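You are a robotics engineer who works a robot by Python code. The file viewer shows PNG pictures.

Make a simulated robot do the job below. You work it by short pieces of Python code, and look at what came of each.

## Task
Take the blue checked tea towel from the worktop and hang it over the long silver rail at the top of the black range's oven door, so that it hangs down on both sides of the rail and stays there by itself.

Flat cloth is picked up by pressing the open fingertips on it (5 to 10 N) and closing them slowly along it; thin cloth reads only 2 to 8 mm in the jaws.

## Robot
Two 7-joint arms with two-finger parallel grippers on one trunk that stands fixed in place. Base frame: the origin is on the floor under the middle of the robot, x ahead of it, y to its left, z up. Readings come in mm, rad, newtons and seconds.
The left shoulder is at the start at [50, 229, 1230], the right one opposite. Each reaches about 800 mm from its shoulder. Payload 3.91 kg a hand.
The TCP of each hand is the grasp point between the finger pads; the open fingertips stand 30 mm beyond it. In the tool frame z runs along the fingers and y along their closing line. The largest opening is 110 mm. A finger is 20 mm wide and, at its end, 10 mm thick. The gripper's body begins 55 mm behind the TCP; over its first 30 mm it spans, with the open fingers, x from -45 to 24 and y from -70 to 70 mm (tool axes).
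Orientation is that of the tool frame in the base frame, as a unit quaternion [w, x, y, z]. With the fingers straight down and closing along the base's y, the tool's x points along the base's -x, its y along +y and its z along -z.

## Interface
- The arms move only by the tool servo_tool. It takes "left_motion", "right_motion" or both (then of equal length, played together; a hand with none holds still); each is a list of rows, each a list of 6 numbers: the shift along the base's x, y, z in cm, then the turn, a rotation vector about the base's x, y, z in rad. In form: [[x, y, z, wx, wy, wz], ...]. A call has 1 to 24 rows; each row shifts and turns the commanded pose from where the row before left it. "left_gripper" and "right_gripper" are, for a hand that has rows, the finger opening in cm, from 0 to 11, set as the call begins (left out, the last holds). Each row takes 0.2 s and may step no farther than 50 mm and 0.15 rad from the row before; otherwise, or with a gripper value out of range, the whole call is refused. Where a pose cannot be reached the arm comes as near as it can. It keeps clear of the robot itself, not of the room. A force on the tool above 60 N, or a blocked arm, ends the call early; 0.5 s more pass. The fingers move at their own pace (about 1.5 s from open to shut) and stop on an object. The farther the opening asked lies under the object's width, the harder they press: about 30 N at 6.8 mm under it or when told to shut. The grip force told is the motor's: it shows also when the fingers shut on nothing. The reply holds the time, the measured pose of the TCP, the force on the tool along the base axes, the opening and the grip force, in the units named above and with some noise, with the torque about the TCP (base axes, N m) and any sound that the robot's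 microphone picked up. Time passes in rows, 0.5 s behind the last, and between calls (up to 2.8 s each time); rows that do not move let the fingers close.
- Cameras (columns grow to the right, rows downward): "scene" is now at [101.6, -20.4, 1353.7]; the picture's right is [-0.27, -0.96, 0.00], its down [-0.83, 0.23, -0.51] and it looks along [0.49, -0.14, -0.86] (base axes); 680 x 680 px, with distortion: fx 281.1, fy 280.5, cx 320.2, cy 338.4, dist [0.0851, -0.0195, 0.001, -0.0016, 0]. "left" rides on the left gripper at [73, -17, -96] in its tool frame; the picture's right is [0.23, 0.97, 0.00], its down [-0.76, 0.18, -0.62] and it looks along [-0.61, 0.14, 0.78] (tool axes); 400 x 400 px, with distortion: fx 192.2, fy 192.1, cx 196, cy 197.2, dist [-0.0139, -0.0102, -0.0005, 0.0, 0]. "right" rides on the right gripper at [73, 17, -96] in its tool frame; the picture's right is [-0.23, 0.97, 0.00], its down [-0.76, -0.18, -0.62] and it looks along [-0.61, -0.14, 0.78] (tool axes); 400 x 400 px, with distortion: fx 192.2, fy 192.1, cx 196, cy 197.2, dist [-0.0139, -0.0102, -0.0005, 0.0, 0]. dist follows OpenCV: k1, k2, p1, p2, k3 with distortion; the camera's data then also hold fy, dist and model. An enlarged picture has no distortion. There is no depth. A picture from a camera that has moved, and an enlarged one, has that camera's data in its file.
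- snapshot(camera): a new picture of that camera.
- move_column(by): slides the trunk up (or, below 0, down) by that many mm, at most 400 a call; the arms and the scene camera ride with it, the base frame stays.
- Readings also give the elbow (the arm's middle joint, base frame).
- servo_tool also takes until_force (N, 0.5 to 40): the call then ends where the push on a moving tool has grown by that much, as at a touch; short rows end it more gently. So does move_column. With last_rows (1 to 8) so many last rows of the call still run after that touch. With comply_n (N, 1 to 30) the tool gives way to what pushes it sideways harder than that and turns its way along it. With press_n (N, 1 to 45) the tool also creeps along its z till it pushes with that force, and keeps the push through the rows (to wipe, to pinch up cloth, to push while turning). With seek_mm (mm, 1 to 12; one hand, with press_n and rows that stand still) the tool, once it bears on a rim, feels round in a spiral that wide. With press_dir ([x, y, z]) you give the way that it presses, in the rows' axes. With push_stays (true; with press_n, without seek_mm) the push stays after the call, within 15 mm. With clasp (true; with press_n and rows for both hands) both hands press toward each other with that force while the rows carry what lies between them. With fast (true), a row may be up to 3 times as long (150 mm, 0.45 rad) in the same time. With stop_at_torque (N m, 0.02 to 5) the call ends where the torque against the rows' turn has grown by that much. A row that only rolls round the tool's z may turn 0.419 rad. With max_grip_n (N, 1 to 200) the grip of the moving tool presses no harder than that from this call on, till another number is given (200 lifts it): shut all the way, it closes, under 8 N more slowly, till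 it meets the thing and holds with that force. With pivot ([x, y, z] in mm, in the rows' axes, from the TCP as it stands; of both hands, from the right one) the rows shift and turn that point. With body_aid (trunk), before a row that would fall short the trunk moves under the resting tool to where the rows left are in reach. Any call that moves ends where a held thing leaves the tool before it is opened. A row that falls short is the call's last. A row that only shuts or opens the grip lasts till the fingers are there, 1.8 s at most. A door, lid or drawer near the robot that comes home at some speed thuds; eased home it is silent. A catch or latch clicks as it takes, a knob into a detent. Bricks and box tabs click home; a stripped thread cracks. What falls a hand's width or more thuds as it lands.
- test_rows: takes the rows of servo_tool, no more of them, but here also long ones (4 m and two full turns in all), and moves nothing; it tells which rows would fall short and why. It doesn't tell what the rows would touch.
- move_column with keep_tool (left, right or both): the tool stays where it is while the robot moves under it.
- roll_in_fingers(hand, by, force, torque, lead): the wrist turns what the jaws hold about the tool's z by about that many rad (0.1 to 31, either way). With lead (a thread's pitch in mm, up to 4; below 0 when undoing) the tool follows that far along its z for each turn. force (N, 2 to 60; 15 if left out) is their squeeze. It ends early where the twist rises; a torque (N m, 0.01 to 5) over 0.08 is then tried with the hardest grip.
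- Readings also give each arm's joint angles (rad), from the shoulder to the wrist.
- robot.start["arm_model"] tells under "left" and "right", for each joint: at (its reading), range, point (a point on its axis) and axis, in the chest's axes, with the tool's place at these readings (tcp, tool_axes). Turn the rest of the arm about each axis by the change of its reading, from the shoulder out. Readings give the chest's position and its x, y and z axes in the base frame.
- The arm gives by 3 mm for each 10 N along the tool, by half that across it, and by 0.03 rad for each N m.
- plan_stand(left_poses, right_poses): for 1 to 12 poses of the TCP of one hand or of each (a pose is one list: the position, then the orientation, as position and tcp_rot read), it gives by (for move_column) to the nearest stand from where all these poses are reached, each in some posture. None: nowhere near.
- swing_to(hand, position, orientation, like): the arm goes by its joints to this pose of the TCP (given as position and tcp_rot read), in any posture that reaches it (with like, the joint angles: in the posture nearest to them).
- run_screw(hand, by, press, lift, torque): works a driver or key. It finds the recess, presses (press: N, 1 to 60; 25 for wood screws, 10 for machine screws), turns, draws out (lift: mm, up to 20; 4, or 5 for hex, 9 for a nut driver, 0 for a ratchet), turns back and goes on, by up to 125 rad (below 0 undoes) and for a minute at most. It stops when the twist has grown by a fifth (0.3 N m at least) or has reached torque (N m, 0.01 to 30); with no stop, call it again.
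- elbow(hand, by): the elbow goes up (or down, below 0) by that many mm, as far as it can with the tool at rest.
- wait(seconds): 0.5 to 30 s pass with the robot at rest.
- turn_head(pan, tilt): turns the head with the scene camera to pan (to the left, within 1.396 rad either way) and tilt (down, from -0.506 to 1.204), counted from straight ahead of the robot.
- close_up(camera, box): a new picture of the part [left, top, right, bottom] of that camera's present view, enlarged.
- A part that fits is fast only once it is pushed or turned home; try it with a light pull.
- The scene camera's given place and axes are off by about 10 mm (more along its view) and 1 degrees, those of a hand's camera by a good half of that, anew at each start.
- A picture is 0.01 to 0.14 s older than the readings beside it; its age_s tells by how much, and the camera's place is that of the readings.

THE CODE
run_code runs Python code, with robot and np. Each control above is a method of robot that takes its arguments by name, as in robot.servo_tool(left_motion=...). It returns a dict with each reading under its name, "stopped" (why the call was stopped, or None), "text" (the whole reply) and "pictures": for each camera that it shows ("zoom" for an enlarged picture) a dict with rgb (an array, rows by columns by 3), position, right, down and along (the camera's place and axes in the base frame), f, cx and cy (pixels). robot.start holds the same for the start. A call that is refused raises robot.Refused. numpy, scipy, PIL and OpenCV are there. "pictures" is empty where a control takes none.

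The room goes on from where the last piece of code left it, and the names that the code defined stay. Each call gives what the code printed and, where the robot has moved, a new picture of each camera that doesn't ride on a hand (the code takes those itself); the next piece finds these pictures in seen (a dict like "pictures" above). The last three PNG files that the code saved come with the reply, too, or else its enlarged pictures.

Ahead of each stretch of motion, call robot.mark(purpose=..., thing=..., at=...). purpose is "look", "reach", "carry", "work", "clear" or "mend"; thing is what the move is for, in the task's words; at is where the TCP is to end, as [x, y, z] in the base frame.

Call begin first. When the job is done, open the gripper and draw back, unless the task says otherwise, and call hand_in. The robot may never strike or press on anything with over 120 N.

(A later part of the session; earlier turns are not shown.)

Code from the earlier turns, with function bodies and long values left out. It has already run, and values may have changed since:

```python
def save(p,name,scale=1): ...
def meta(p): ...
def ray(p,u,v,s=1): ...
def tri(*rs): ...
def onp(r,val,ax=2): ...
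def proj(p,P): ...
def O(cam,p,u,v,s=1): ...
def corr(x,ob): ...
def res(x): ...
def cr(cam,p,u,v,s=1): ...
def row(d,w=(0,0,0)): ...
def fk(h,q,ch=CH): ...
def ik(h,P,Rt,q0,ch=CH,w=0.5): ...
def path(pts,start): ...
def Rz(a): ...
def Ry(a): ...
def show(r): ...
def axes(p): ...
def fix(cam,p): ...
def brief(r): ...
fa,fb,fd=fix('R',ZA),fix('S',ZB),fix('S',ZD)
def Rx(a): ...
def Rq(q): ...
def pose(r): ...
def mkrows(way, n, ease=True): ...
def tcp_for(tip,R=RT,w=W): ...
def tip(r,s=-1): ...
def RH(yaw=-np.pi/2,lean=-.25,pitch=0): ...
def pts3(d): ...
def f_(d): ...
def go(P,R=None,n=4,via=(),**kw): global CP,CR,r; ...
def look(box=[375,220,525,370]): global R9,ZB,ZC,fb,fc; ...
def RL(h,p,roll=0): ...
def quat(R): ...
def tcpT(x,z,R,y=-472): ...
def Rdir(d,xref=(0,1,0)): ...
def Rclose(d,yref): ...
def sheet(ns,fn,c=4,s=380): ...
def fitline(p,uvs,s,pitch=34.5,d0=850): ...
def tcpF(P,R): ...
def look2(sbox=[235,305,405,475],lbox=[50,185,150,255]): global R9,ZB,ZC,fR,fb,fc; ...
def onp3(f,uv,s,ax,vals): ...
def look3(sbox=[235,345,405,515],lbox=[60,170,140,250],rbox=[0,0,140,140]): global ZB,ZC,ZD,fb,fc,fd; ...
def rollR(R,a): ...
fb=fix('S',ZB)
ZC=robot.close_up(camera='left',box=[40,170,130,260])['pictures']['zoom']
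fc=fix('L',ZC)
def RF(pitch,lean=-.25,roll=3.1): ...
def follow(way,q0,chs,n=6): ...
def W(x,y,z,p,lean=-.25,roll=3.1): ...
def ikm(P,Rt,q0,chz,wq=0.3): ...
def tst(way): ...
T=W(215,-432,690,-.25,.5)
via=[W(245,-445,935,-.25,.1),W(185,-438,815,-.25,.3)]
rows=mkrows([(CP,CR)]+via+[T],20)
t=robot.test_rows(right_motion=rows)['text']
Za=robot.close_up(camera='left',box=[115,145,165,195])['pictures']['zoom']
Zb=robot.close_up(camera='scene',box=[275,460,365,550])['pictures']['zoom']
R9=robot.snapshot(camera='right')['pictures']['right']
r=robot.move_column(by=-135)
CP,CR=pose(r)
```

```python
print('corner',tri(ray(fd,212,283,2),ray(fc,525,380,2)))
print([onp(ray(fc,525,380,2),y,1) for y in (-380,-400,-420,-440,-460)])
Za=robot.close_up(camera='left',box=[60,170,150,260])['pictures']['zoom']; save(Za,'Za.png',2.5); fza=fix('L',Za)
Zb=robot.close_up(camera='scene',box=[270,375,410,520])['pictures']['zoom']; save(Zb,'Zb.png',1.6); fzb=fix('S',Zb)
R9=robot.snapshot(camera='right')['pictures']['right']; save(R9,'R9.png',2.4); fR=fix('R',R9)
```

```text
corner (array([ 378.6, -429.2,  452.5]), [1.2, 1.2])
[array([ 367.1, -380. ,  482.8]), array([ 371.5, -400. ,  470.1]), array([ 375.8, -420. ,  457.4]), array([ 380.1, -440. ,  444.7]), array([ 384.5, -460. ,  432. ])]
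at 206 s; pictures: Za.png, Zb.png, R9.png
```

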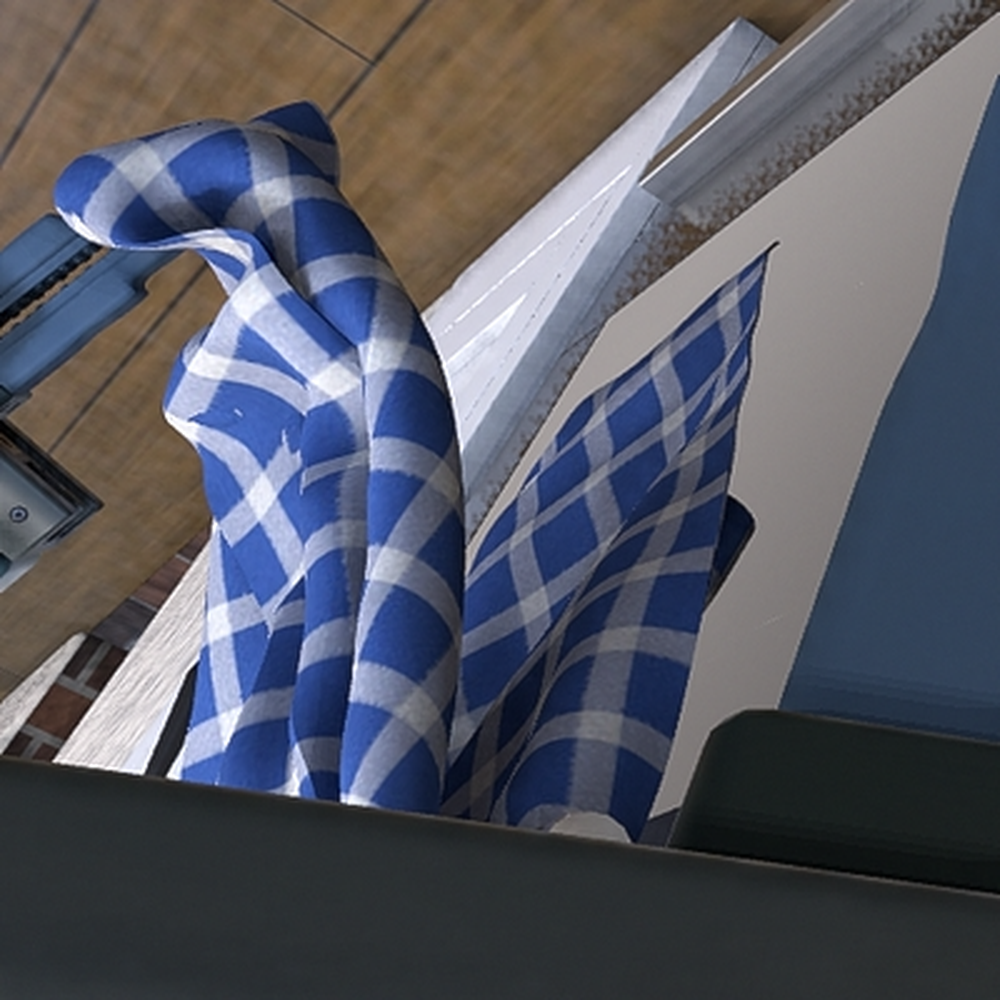

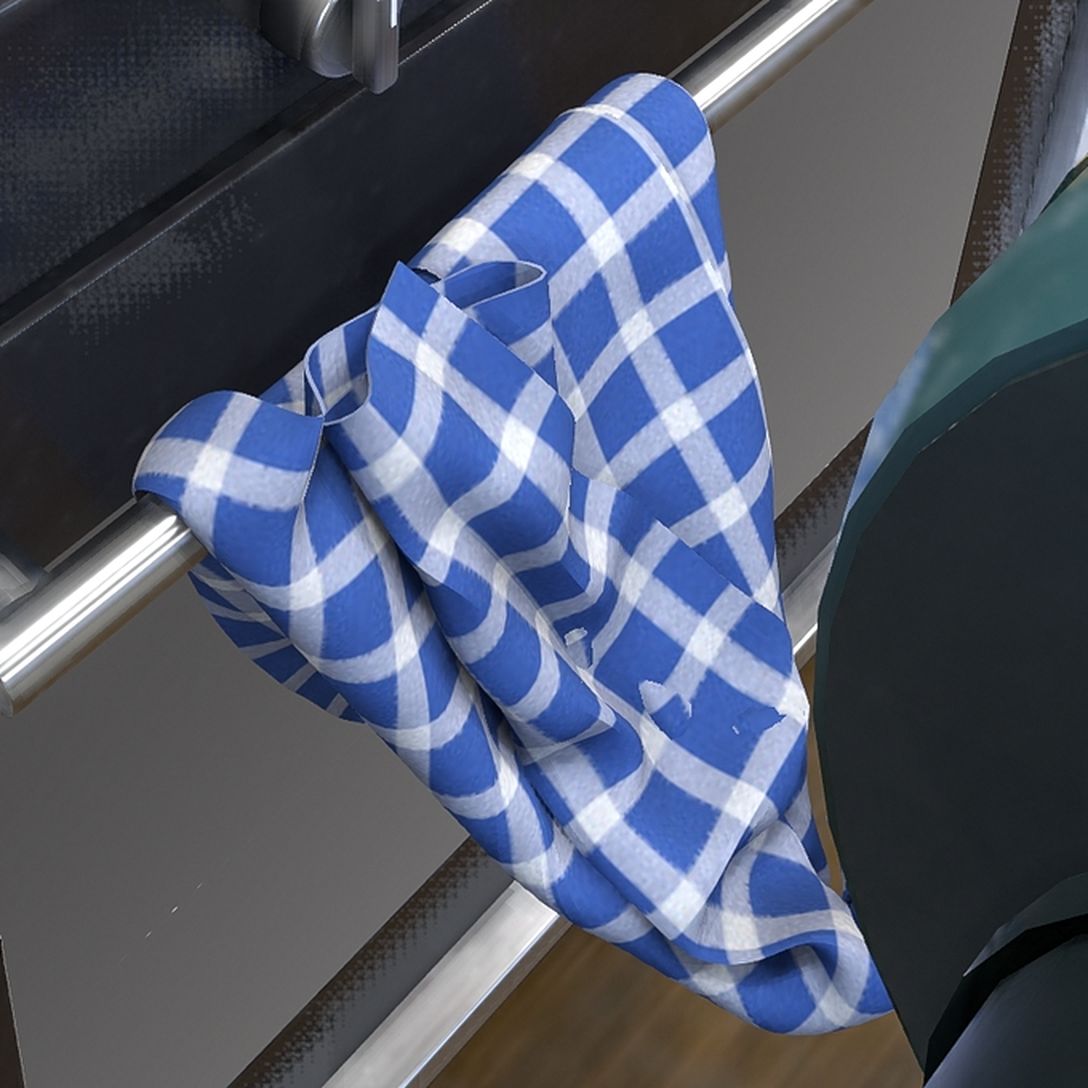

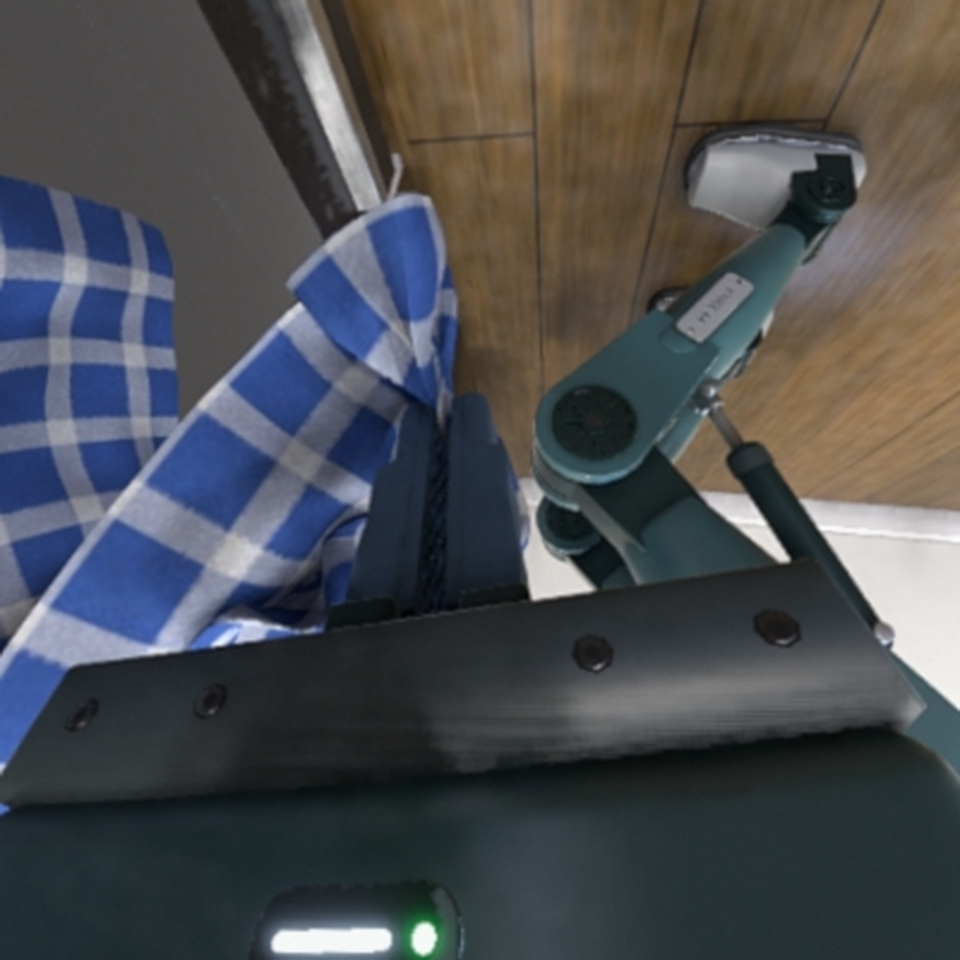

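```python
print([onp(ray(fza,735,497,2.5),y,1) for y in (-360,-400,-440)])
for p,l in [(-.25,.2),(-.45,.2),(-.6,.3),(-.25,0),(-.45,0)]:
    via=[W(165,-436,690,-.25,.45),W(160,-440,830,(p-.25)/2,(l+.45)/2)]
    T=W(245,-442,965,p,l)
    rows=mkrows([(CP,CR)]+via+[T],20)
    print(p,l,robot.test_rows(right_motion=rows)['text'])
```

```text
[array([ 391.2, -360. ,  582.6]), array([ 401.7, -400. ,  562.8]), array([ 412.2, -440. ,  543. ])]
-0.25 0.2 every row is in reach
-0.45 0.2 every row is in reach
-0.6 0.3 every row is in reach
-0.25 0 every row is in reach
-0.45 0 every row is in reach
at 206 s; pictures: scene
```

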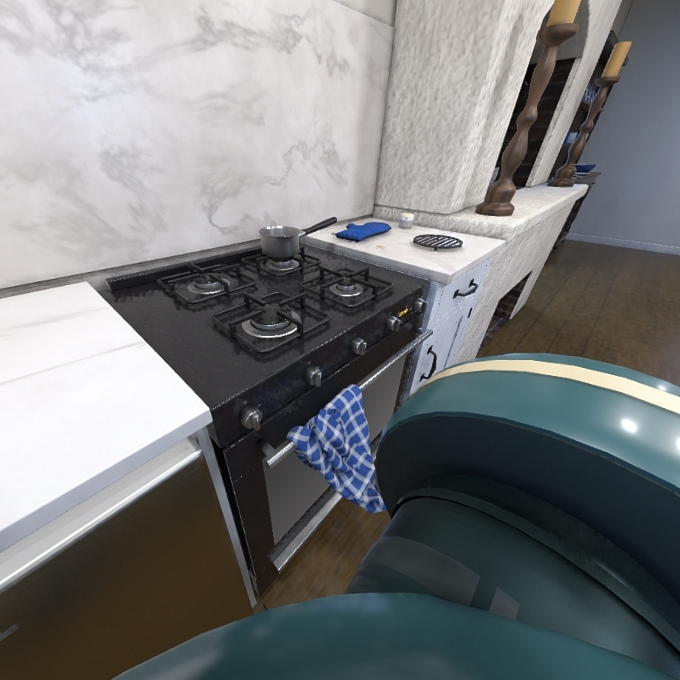

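```python
p,l=-.3,.15
via=[W(175,-436,690,-.25,.45),W(170,-440,830,-.27,.3)]
T=W(265,-442,965,p,l)
rows=mkrows([(CP,CR)]+via+[T],22)
t=robot.test_rows(right_motion=rows)['text']; print(t)
if t.startswith('every'):
    robot.mark(purpose='mend',thing='blue checked tea towel',at=np.round(T[0]).tolist())
    go(T[0],T[1],n=22,via=via); print(tip(r,0),r['right_joint angles'],r['right_elbow'],r['chest position'])
    look3(sbox=[255,310,455,510],rbox=[0,0,300,300],lbox=[55,140,175,260])
```

```text
every row is in reach
210.6 None pos [255.1, -446.4, 994.0] rot [-0.157, 0.721, -0.673, 0.056] F [0.1, -0.1, -1.3] T [-0.05, -0.04, 0.09] w 4.0 g 30.1
[ 263.9 -441.9  965.7] [-0.862, 1.131, 1.508, 2.22, -1.367, 1.883, 1.798] [-34.2, -518.6, 991.9] [1.1, 0.7, 1067.6]
at 211 s; pictures: scene, ZD.png, ZB.png, ZC.png
```

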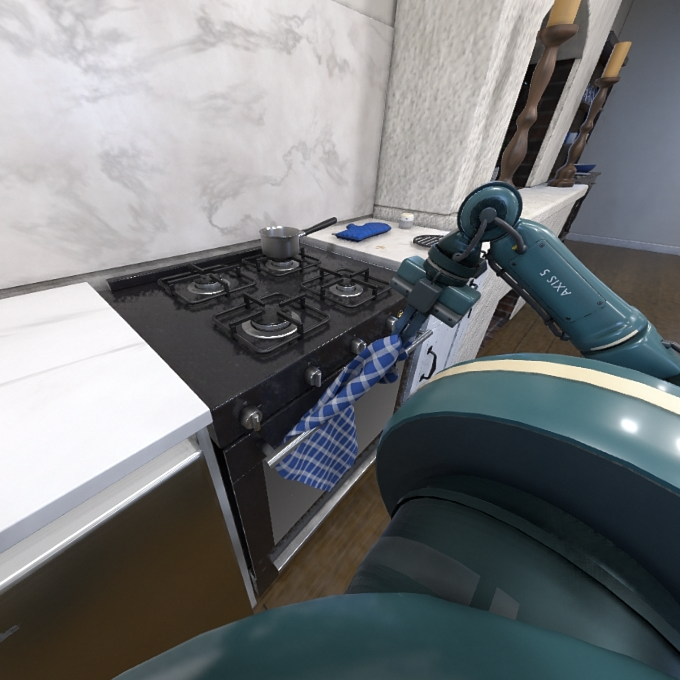

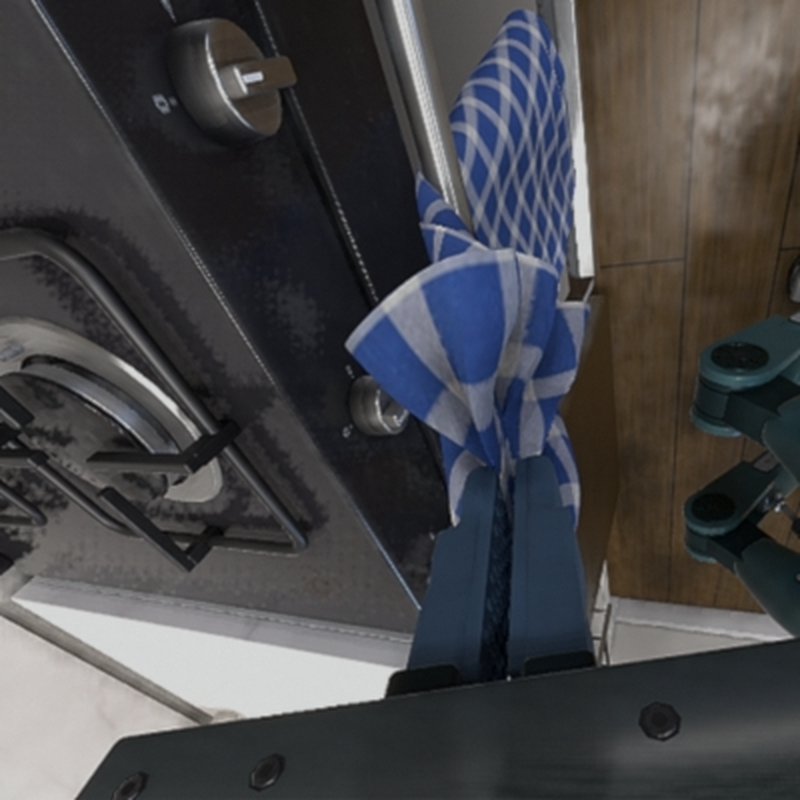

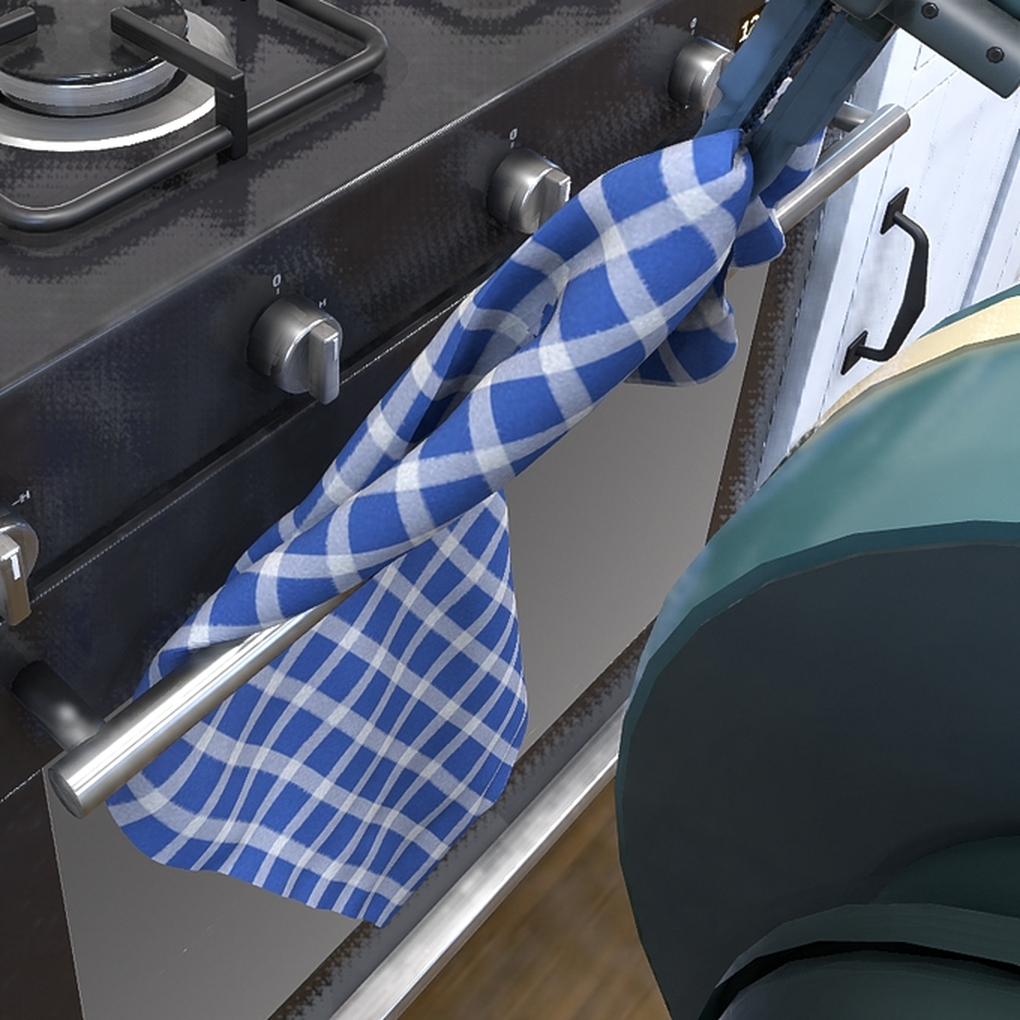

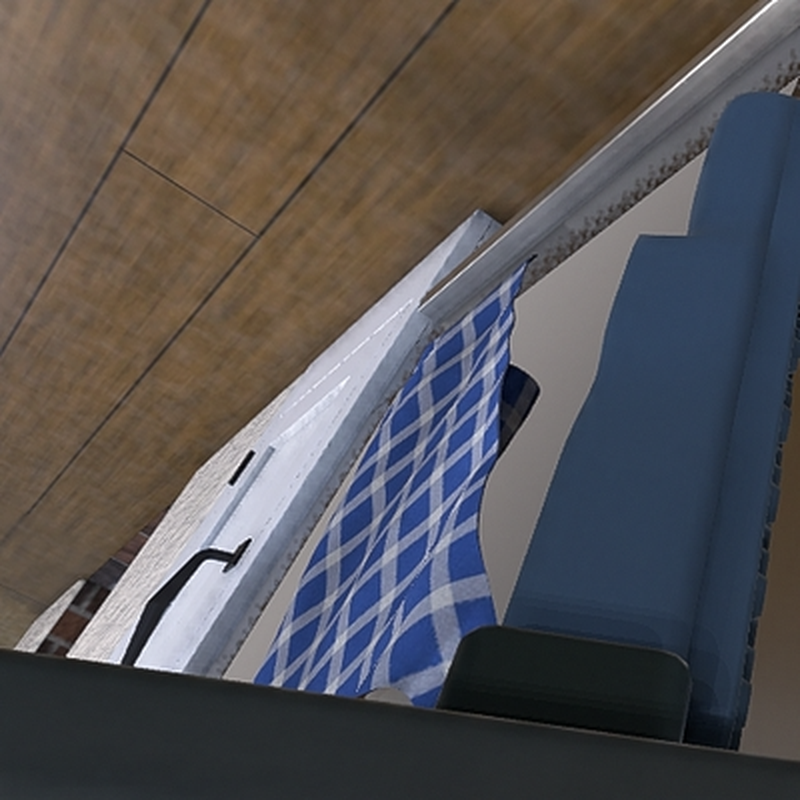

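```python
print('corner',tri(ray(fb,381,927,1.5),ray(fc,536,256,2)))
print('flap',[onp(ray(fc,520,366,2),y,1) for y in (-360,-400,-440)])
Za=robot.close_up(camera='scene',box=[265,385,375,495])['pictures']['zoom']; save(Za,'Za.png',1.6); fza=fix('S',Za)
Zb=robot.close_up(camera='scene',box=[300,315,420,435])['pictures']['zoom']; save(Zb,'Zb.png',1.6); fzb=fix('S',Zb)
u,v=np.meshgrid(np.arange(0,645,2.),np.arange(0,450,2.))
rr=np.hypot(u-105,v-90)
for R_ in (220,250,280,300,320,340): print(R_,round((rr<R_).mean(),2))
```

```text
corner (array([ 363.3, -408.4,  395.2]), [1.0, 1.0])
flap [array([ 377.7, -360. ,  500.1]), array([ 387.4, -400. ,  475. ]), array([ 397. , -440. ,  449.8])]
220 0.31
250 0.37
280 0.43
300 0.48
320 0.52
340 0.57
at 211 s; pictures: Za.png, Zb.png
```

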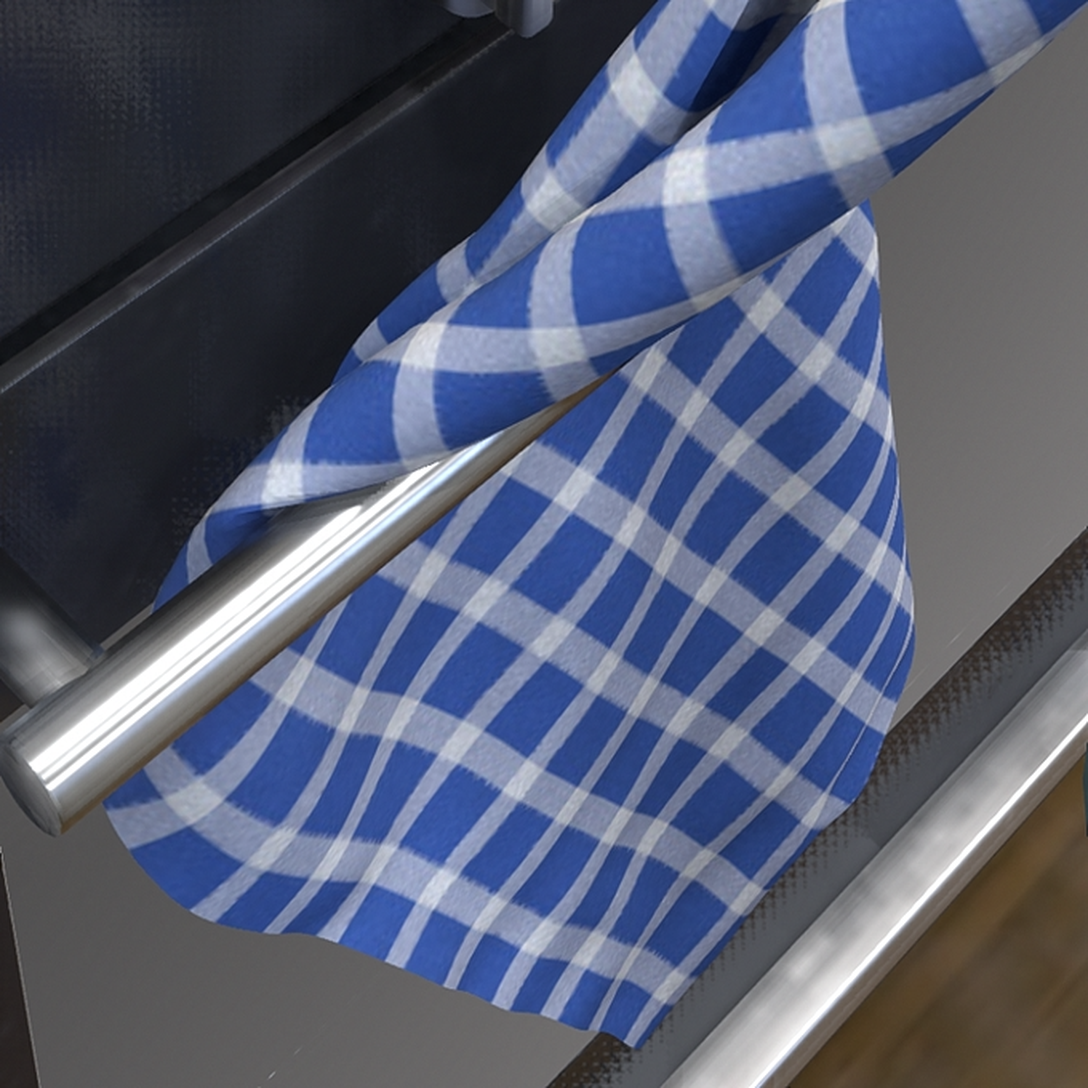

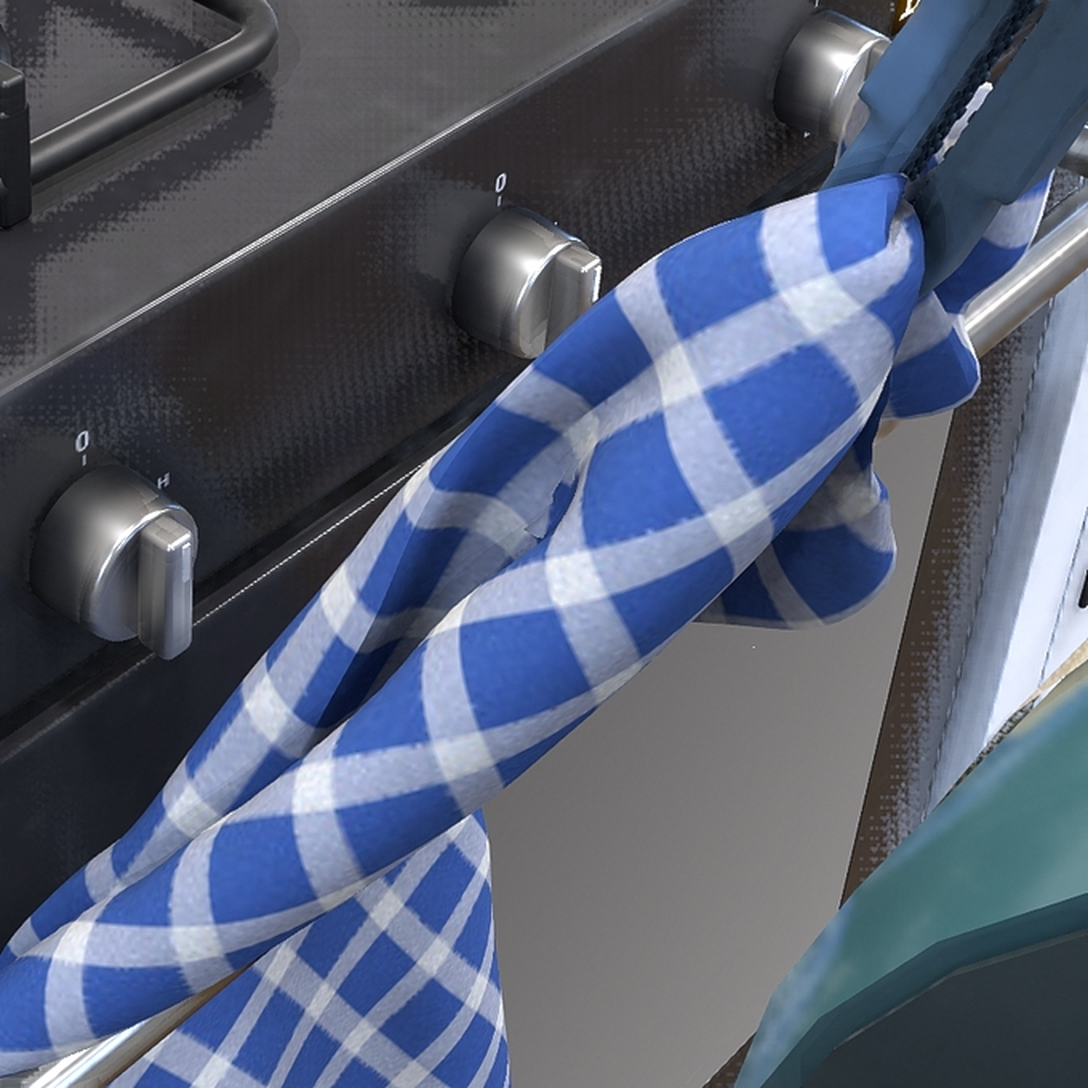

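```python
via=[W(192,-432,870,-.28,.28),W(163,-424,750,-.28,.42),W(205,-418,632,-.38,.55)]
T=W(293,-415,562,-.5,.65)
rows=mkrows([(CP,CR)]+via+[T],24)
t=robot.test_rows(right_motion=rows)['text']; print(t)
if t.startswith('every'):
    robot.mark(purpose='work',thing='blue checked tea towel',at=np.round(T[0]).tolist())
    go(T[0],T[1],n=24,via=via); print(tip(r,0),r['right_joint angles'],r['right_elbow'],r['chest position'])
    look3(sbox=[255,360,425,530],rbox=[0,0,300,300],lbox=[65,150,175,260])
```

```text
every row is in reach
216.4 None pos [283.7, -432.7, 584.1] rot [-0.385, 0.717, -0.578, -0.046] F [-0.7, -0.9, -0.2] T [0.01, -0.02, 0.05] w 4.0 g 30.1
[ 295.1 -414.5  563.1] [-0.346, 0.504, 0.497, 1.349, -1.709, 1.389, 0.606] [-25.0, -390.5, 811.6] [1.1, 0.7, 1067.2]
at 217 s; pictures: scene, ZD.png, ZB.png, ZC.png
```

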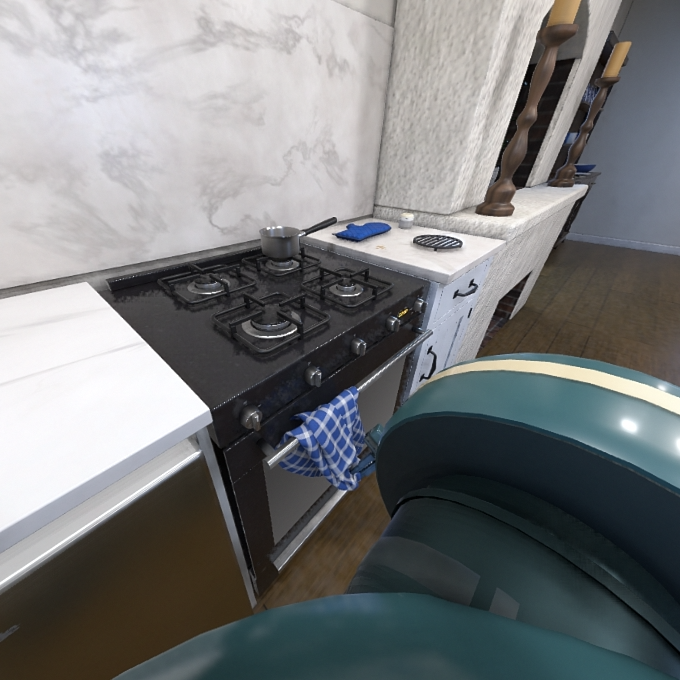

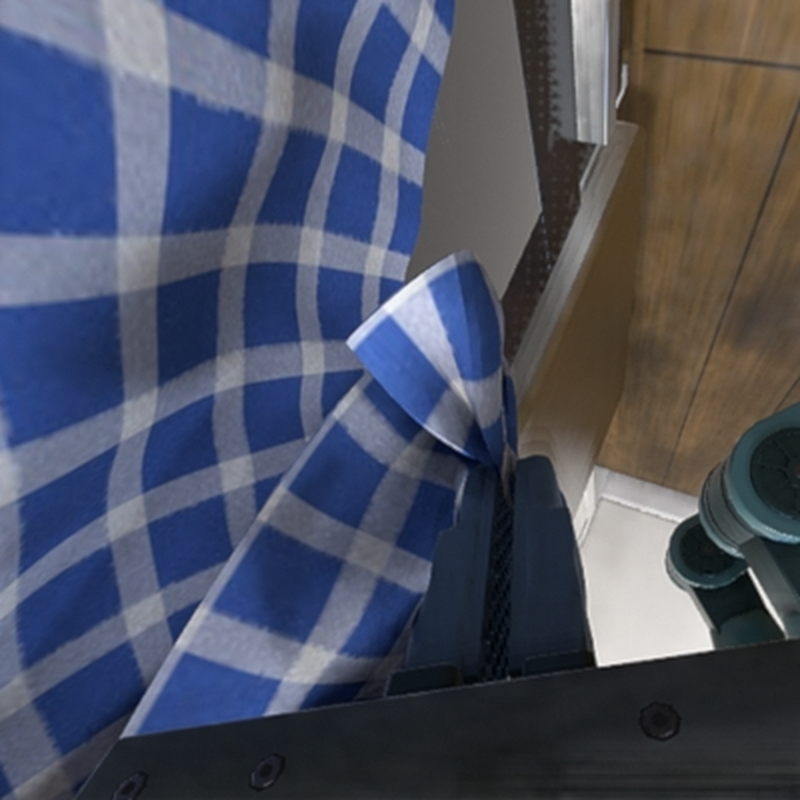

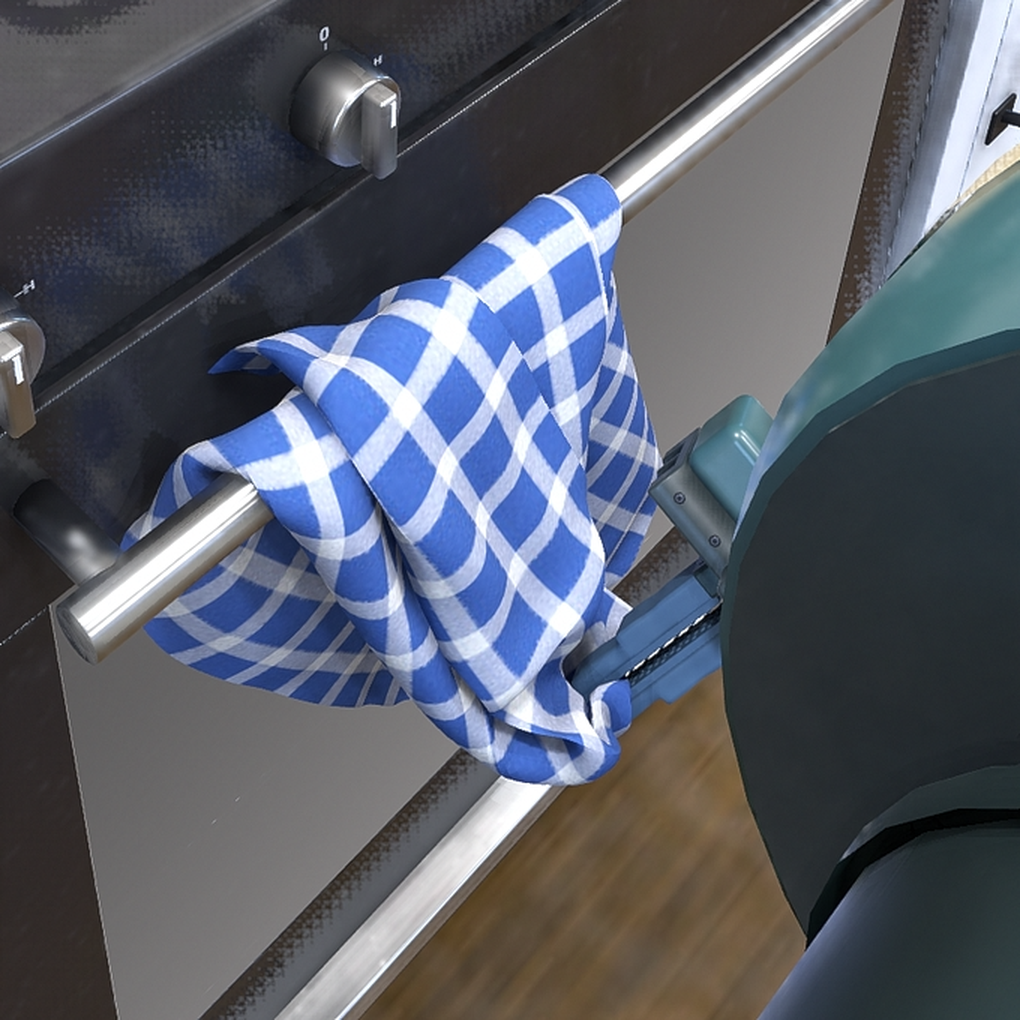

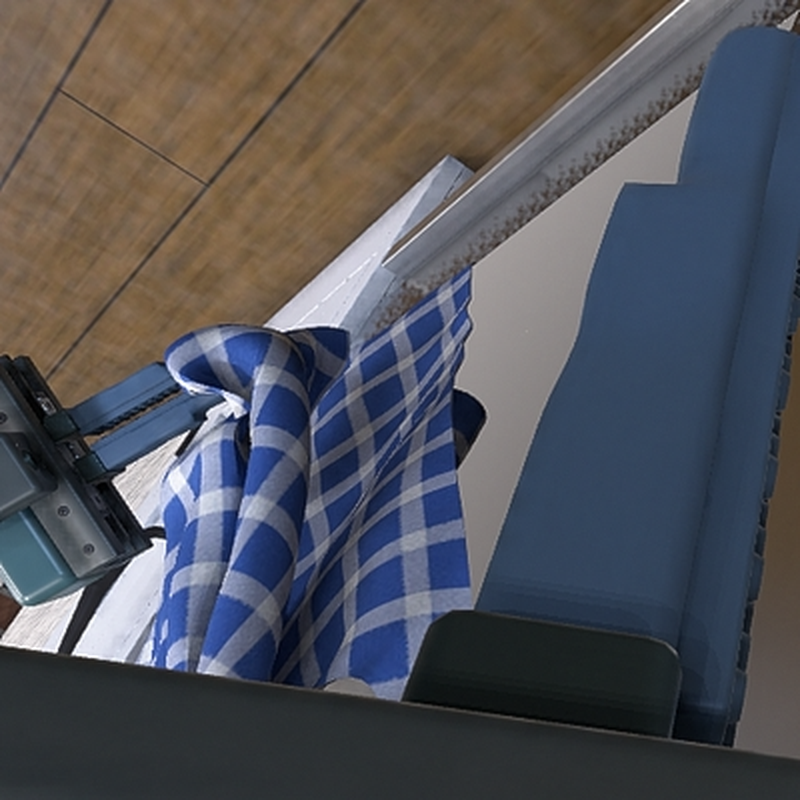

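```python
print([onp(ray(fc,470,267,2),y,1) for y in (-400,-420,-440,-460)])
print('flap',[onp(ray(fc,465,392,2),y,1) for y in (-360,-400,-440)])
R9=robot.snapshot(camera='right')['pictures']['right']; save(R9,'R9.png',2.4); fR=fix('R',R9)
Za=robot.close_up(camera='scene',box=[275,380,385,495])['pictures']['zoom']; save(Za,'Za.png',1.7); fza=fix('S',Za)
Zb=robot.close_up(camera='left',box=[75,175,145,245])['pictures']['zoom']; save(Zb,'Zb.png',2.5); fzb=fix('L',Zb)
for P in [onp(ray(fc,470,267,2),y,1) for y in (-400,-420,-440,-460)]: print(np.round(proj(fR,P)*2.4),np.round(proj(fza,P)*1.7))
```

```text
[array([ 360.2, -400. ,  451.8]), array([ 364.2, -420. ,  438.6]), array([ 368.2, -440. ,  425.3]), array([ 372.2, -460. ,  412.1])]
flap [array([ 381.2, -360. ,  541. ]), array([ 391. , -400. ,  518.5]), array([ 400.9, -440. ,  496. ])]
[411. 156.] [ 561. 1043.]
[401.  83.] [ 597. 1009.]
[391.  -2.] [631. 976.]
[379. -96.] [663. 945.]
at 217 s; pictures: R9.png, Za.png, Zb.png
```

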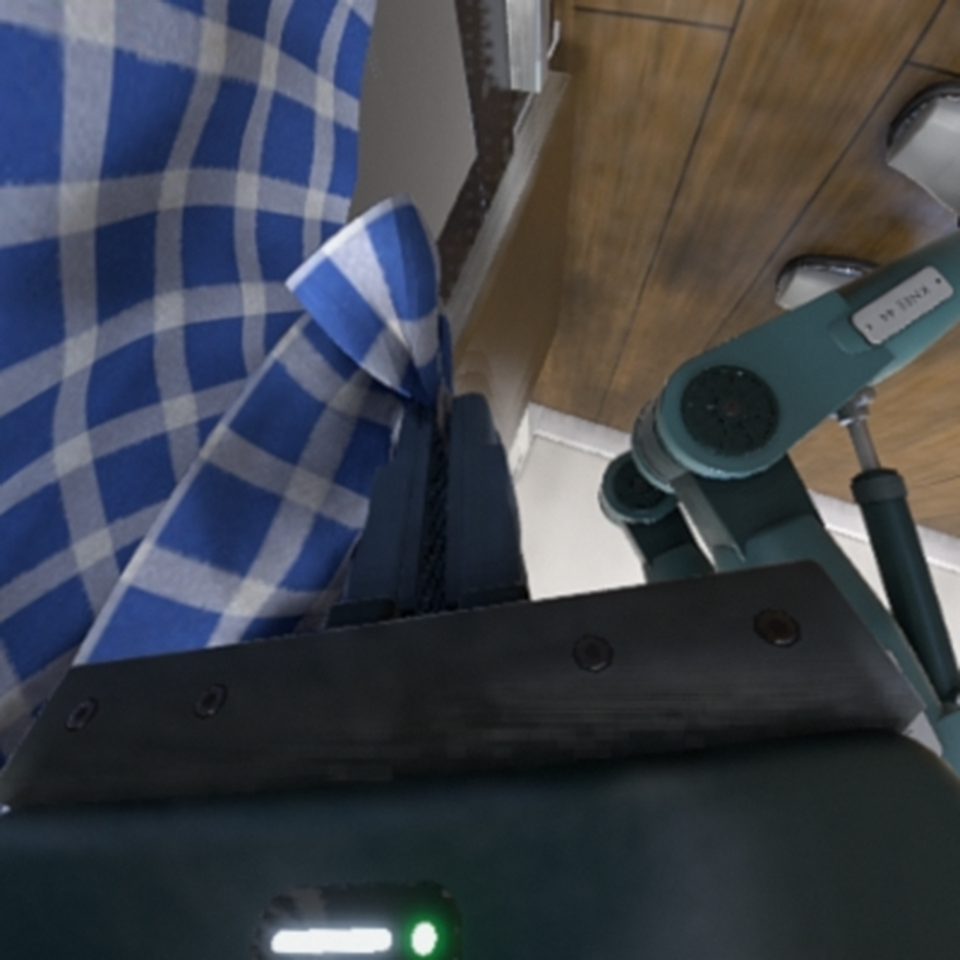

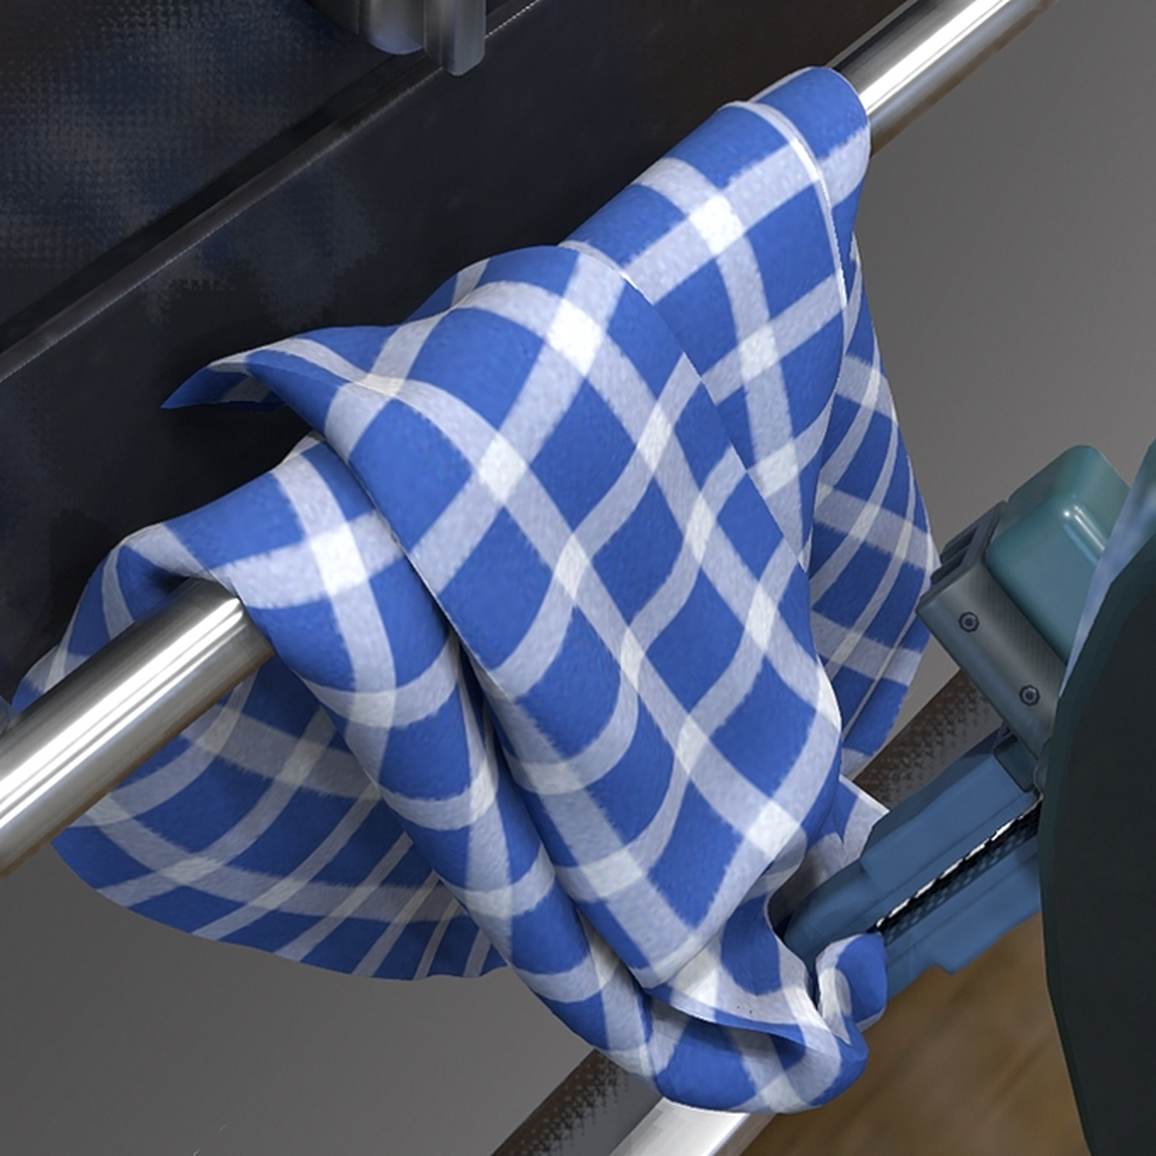

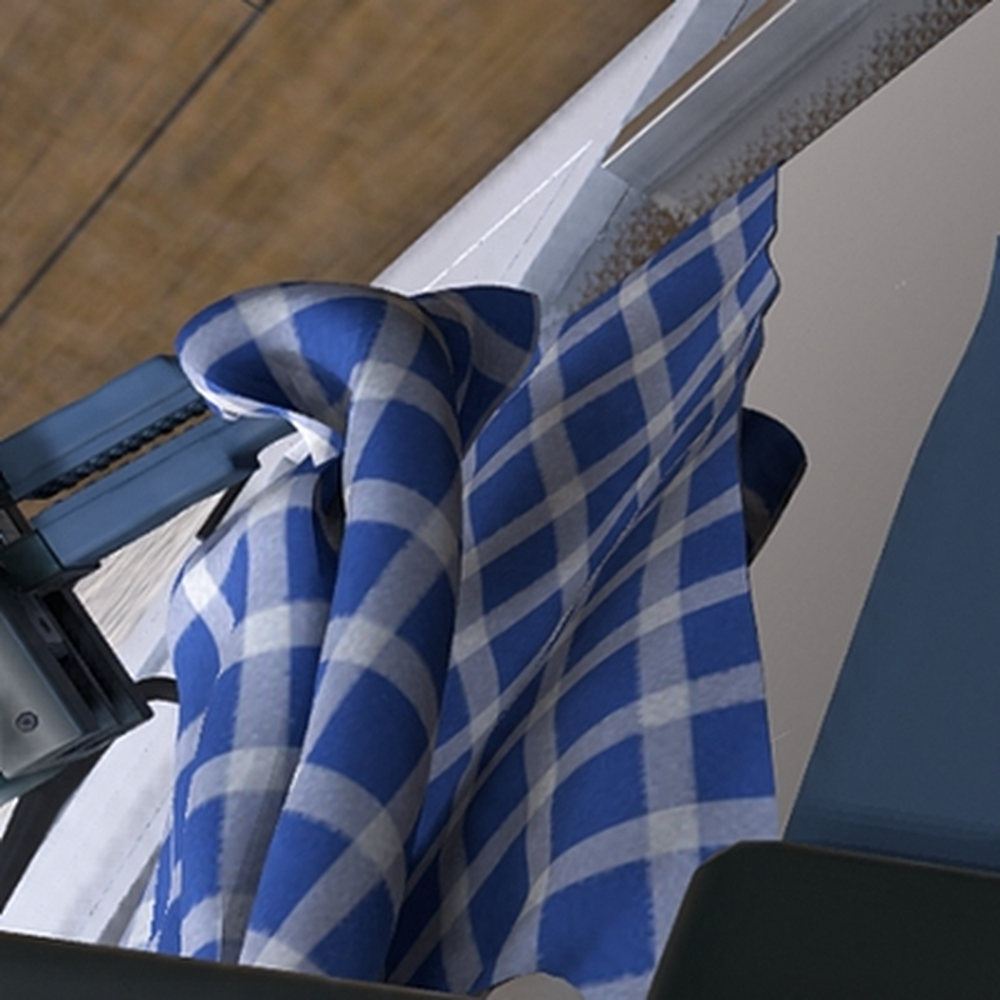

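```python
ZC0,fc0=ZC,fc
T=W(298,-414,543,-.5,.65)
robot.mark(purpose='work',thing='blue checked tea towel',at=np.round(T[0]).tolist())
go(T[0],T[1],n=5); print(tip(r,0))
look3(sbox=[255,360,425,530],rbox=[0,0,300,300],lbox=[65,150,175,260])
```

```text
218.1 None pos [287.3, -430.9, 563.9] rot [-0.386, 0.717, -0.579, -0.047] F [-0.1, -0.2, 1.0] T [0.01, 0.0, 0.0] w 4.0 g 30.1
[ 298.7 -412.7  543. ]
at 219 s; pictures: scene, ZD.png, ZB.png, ZC.png
```

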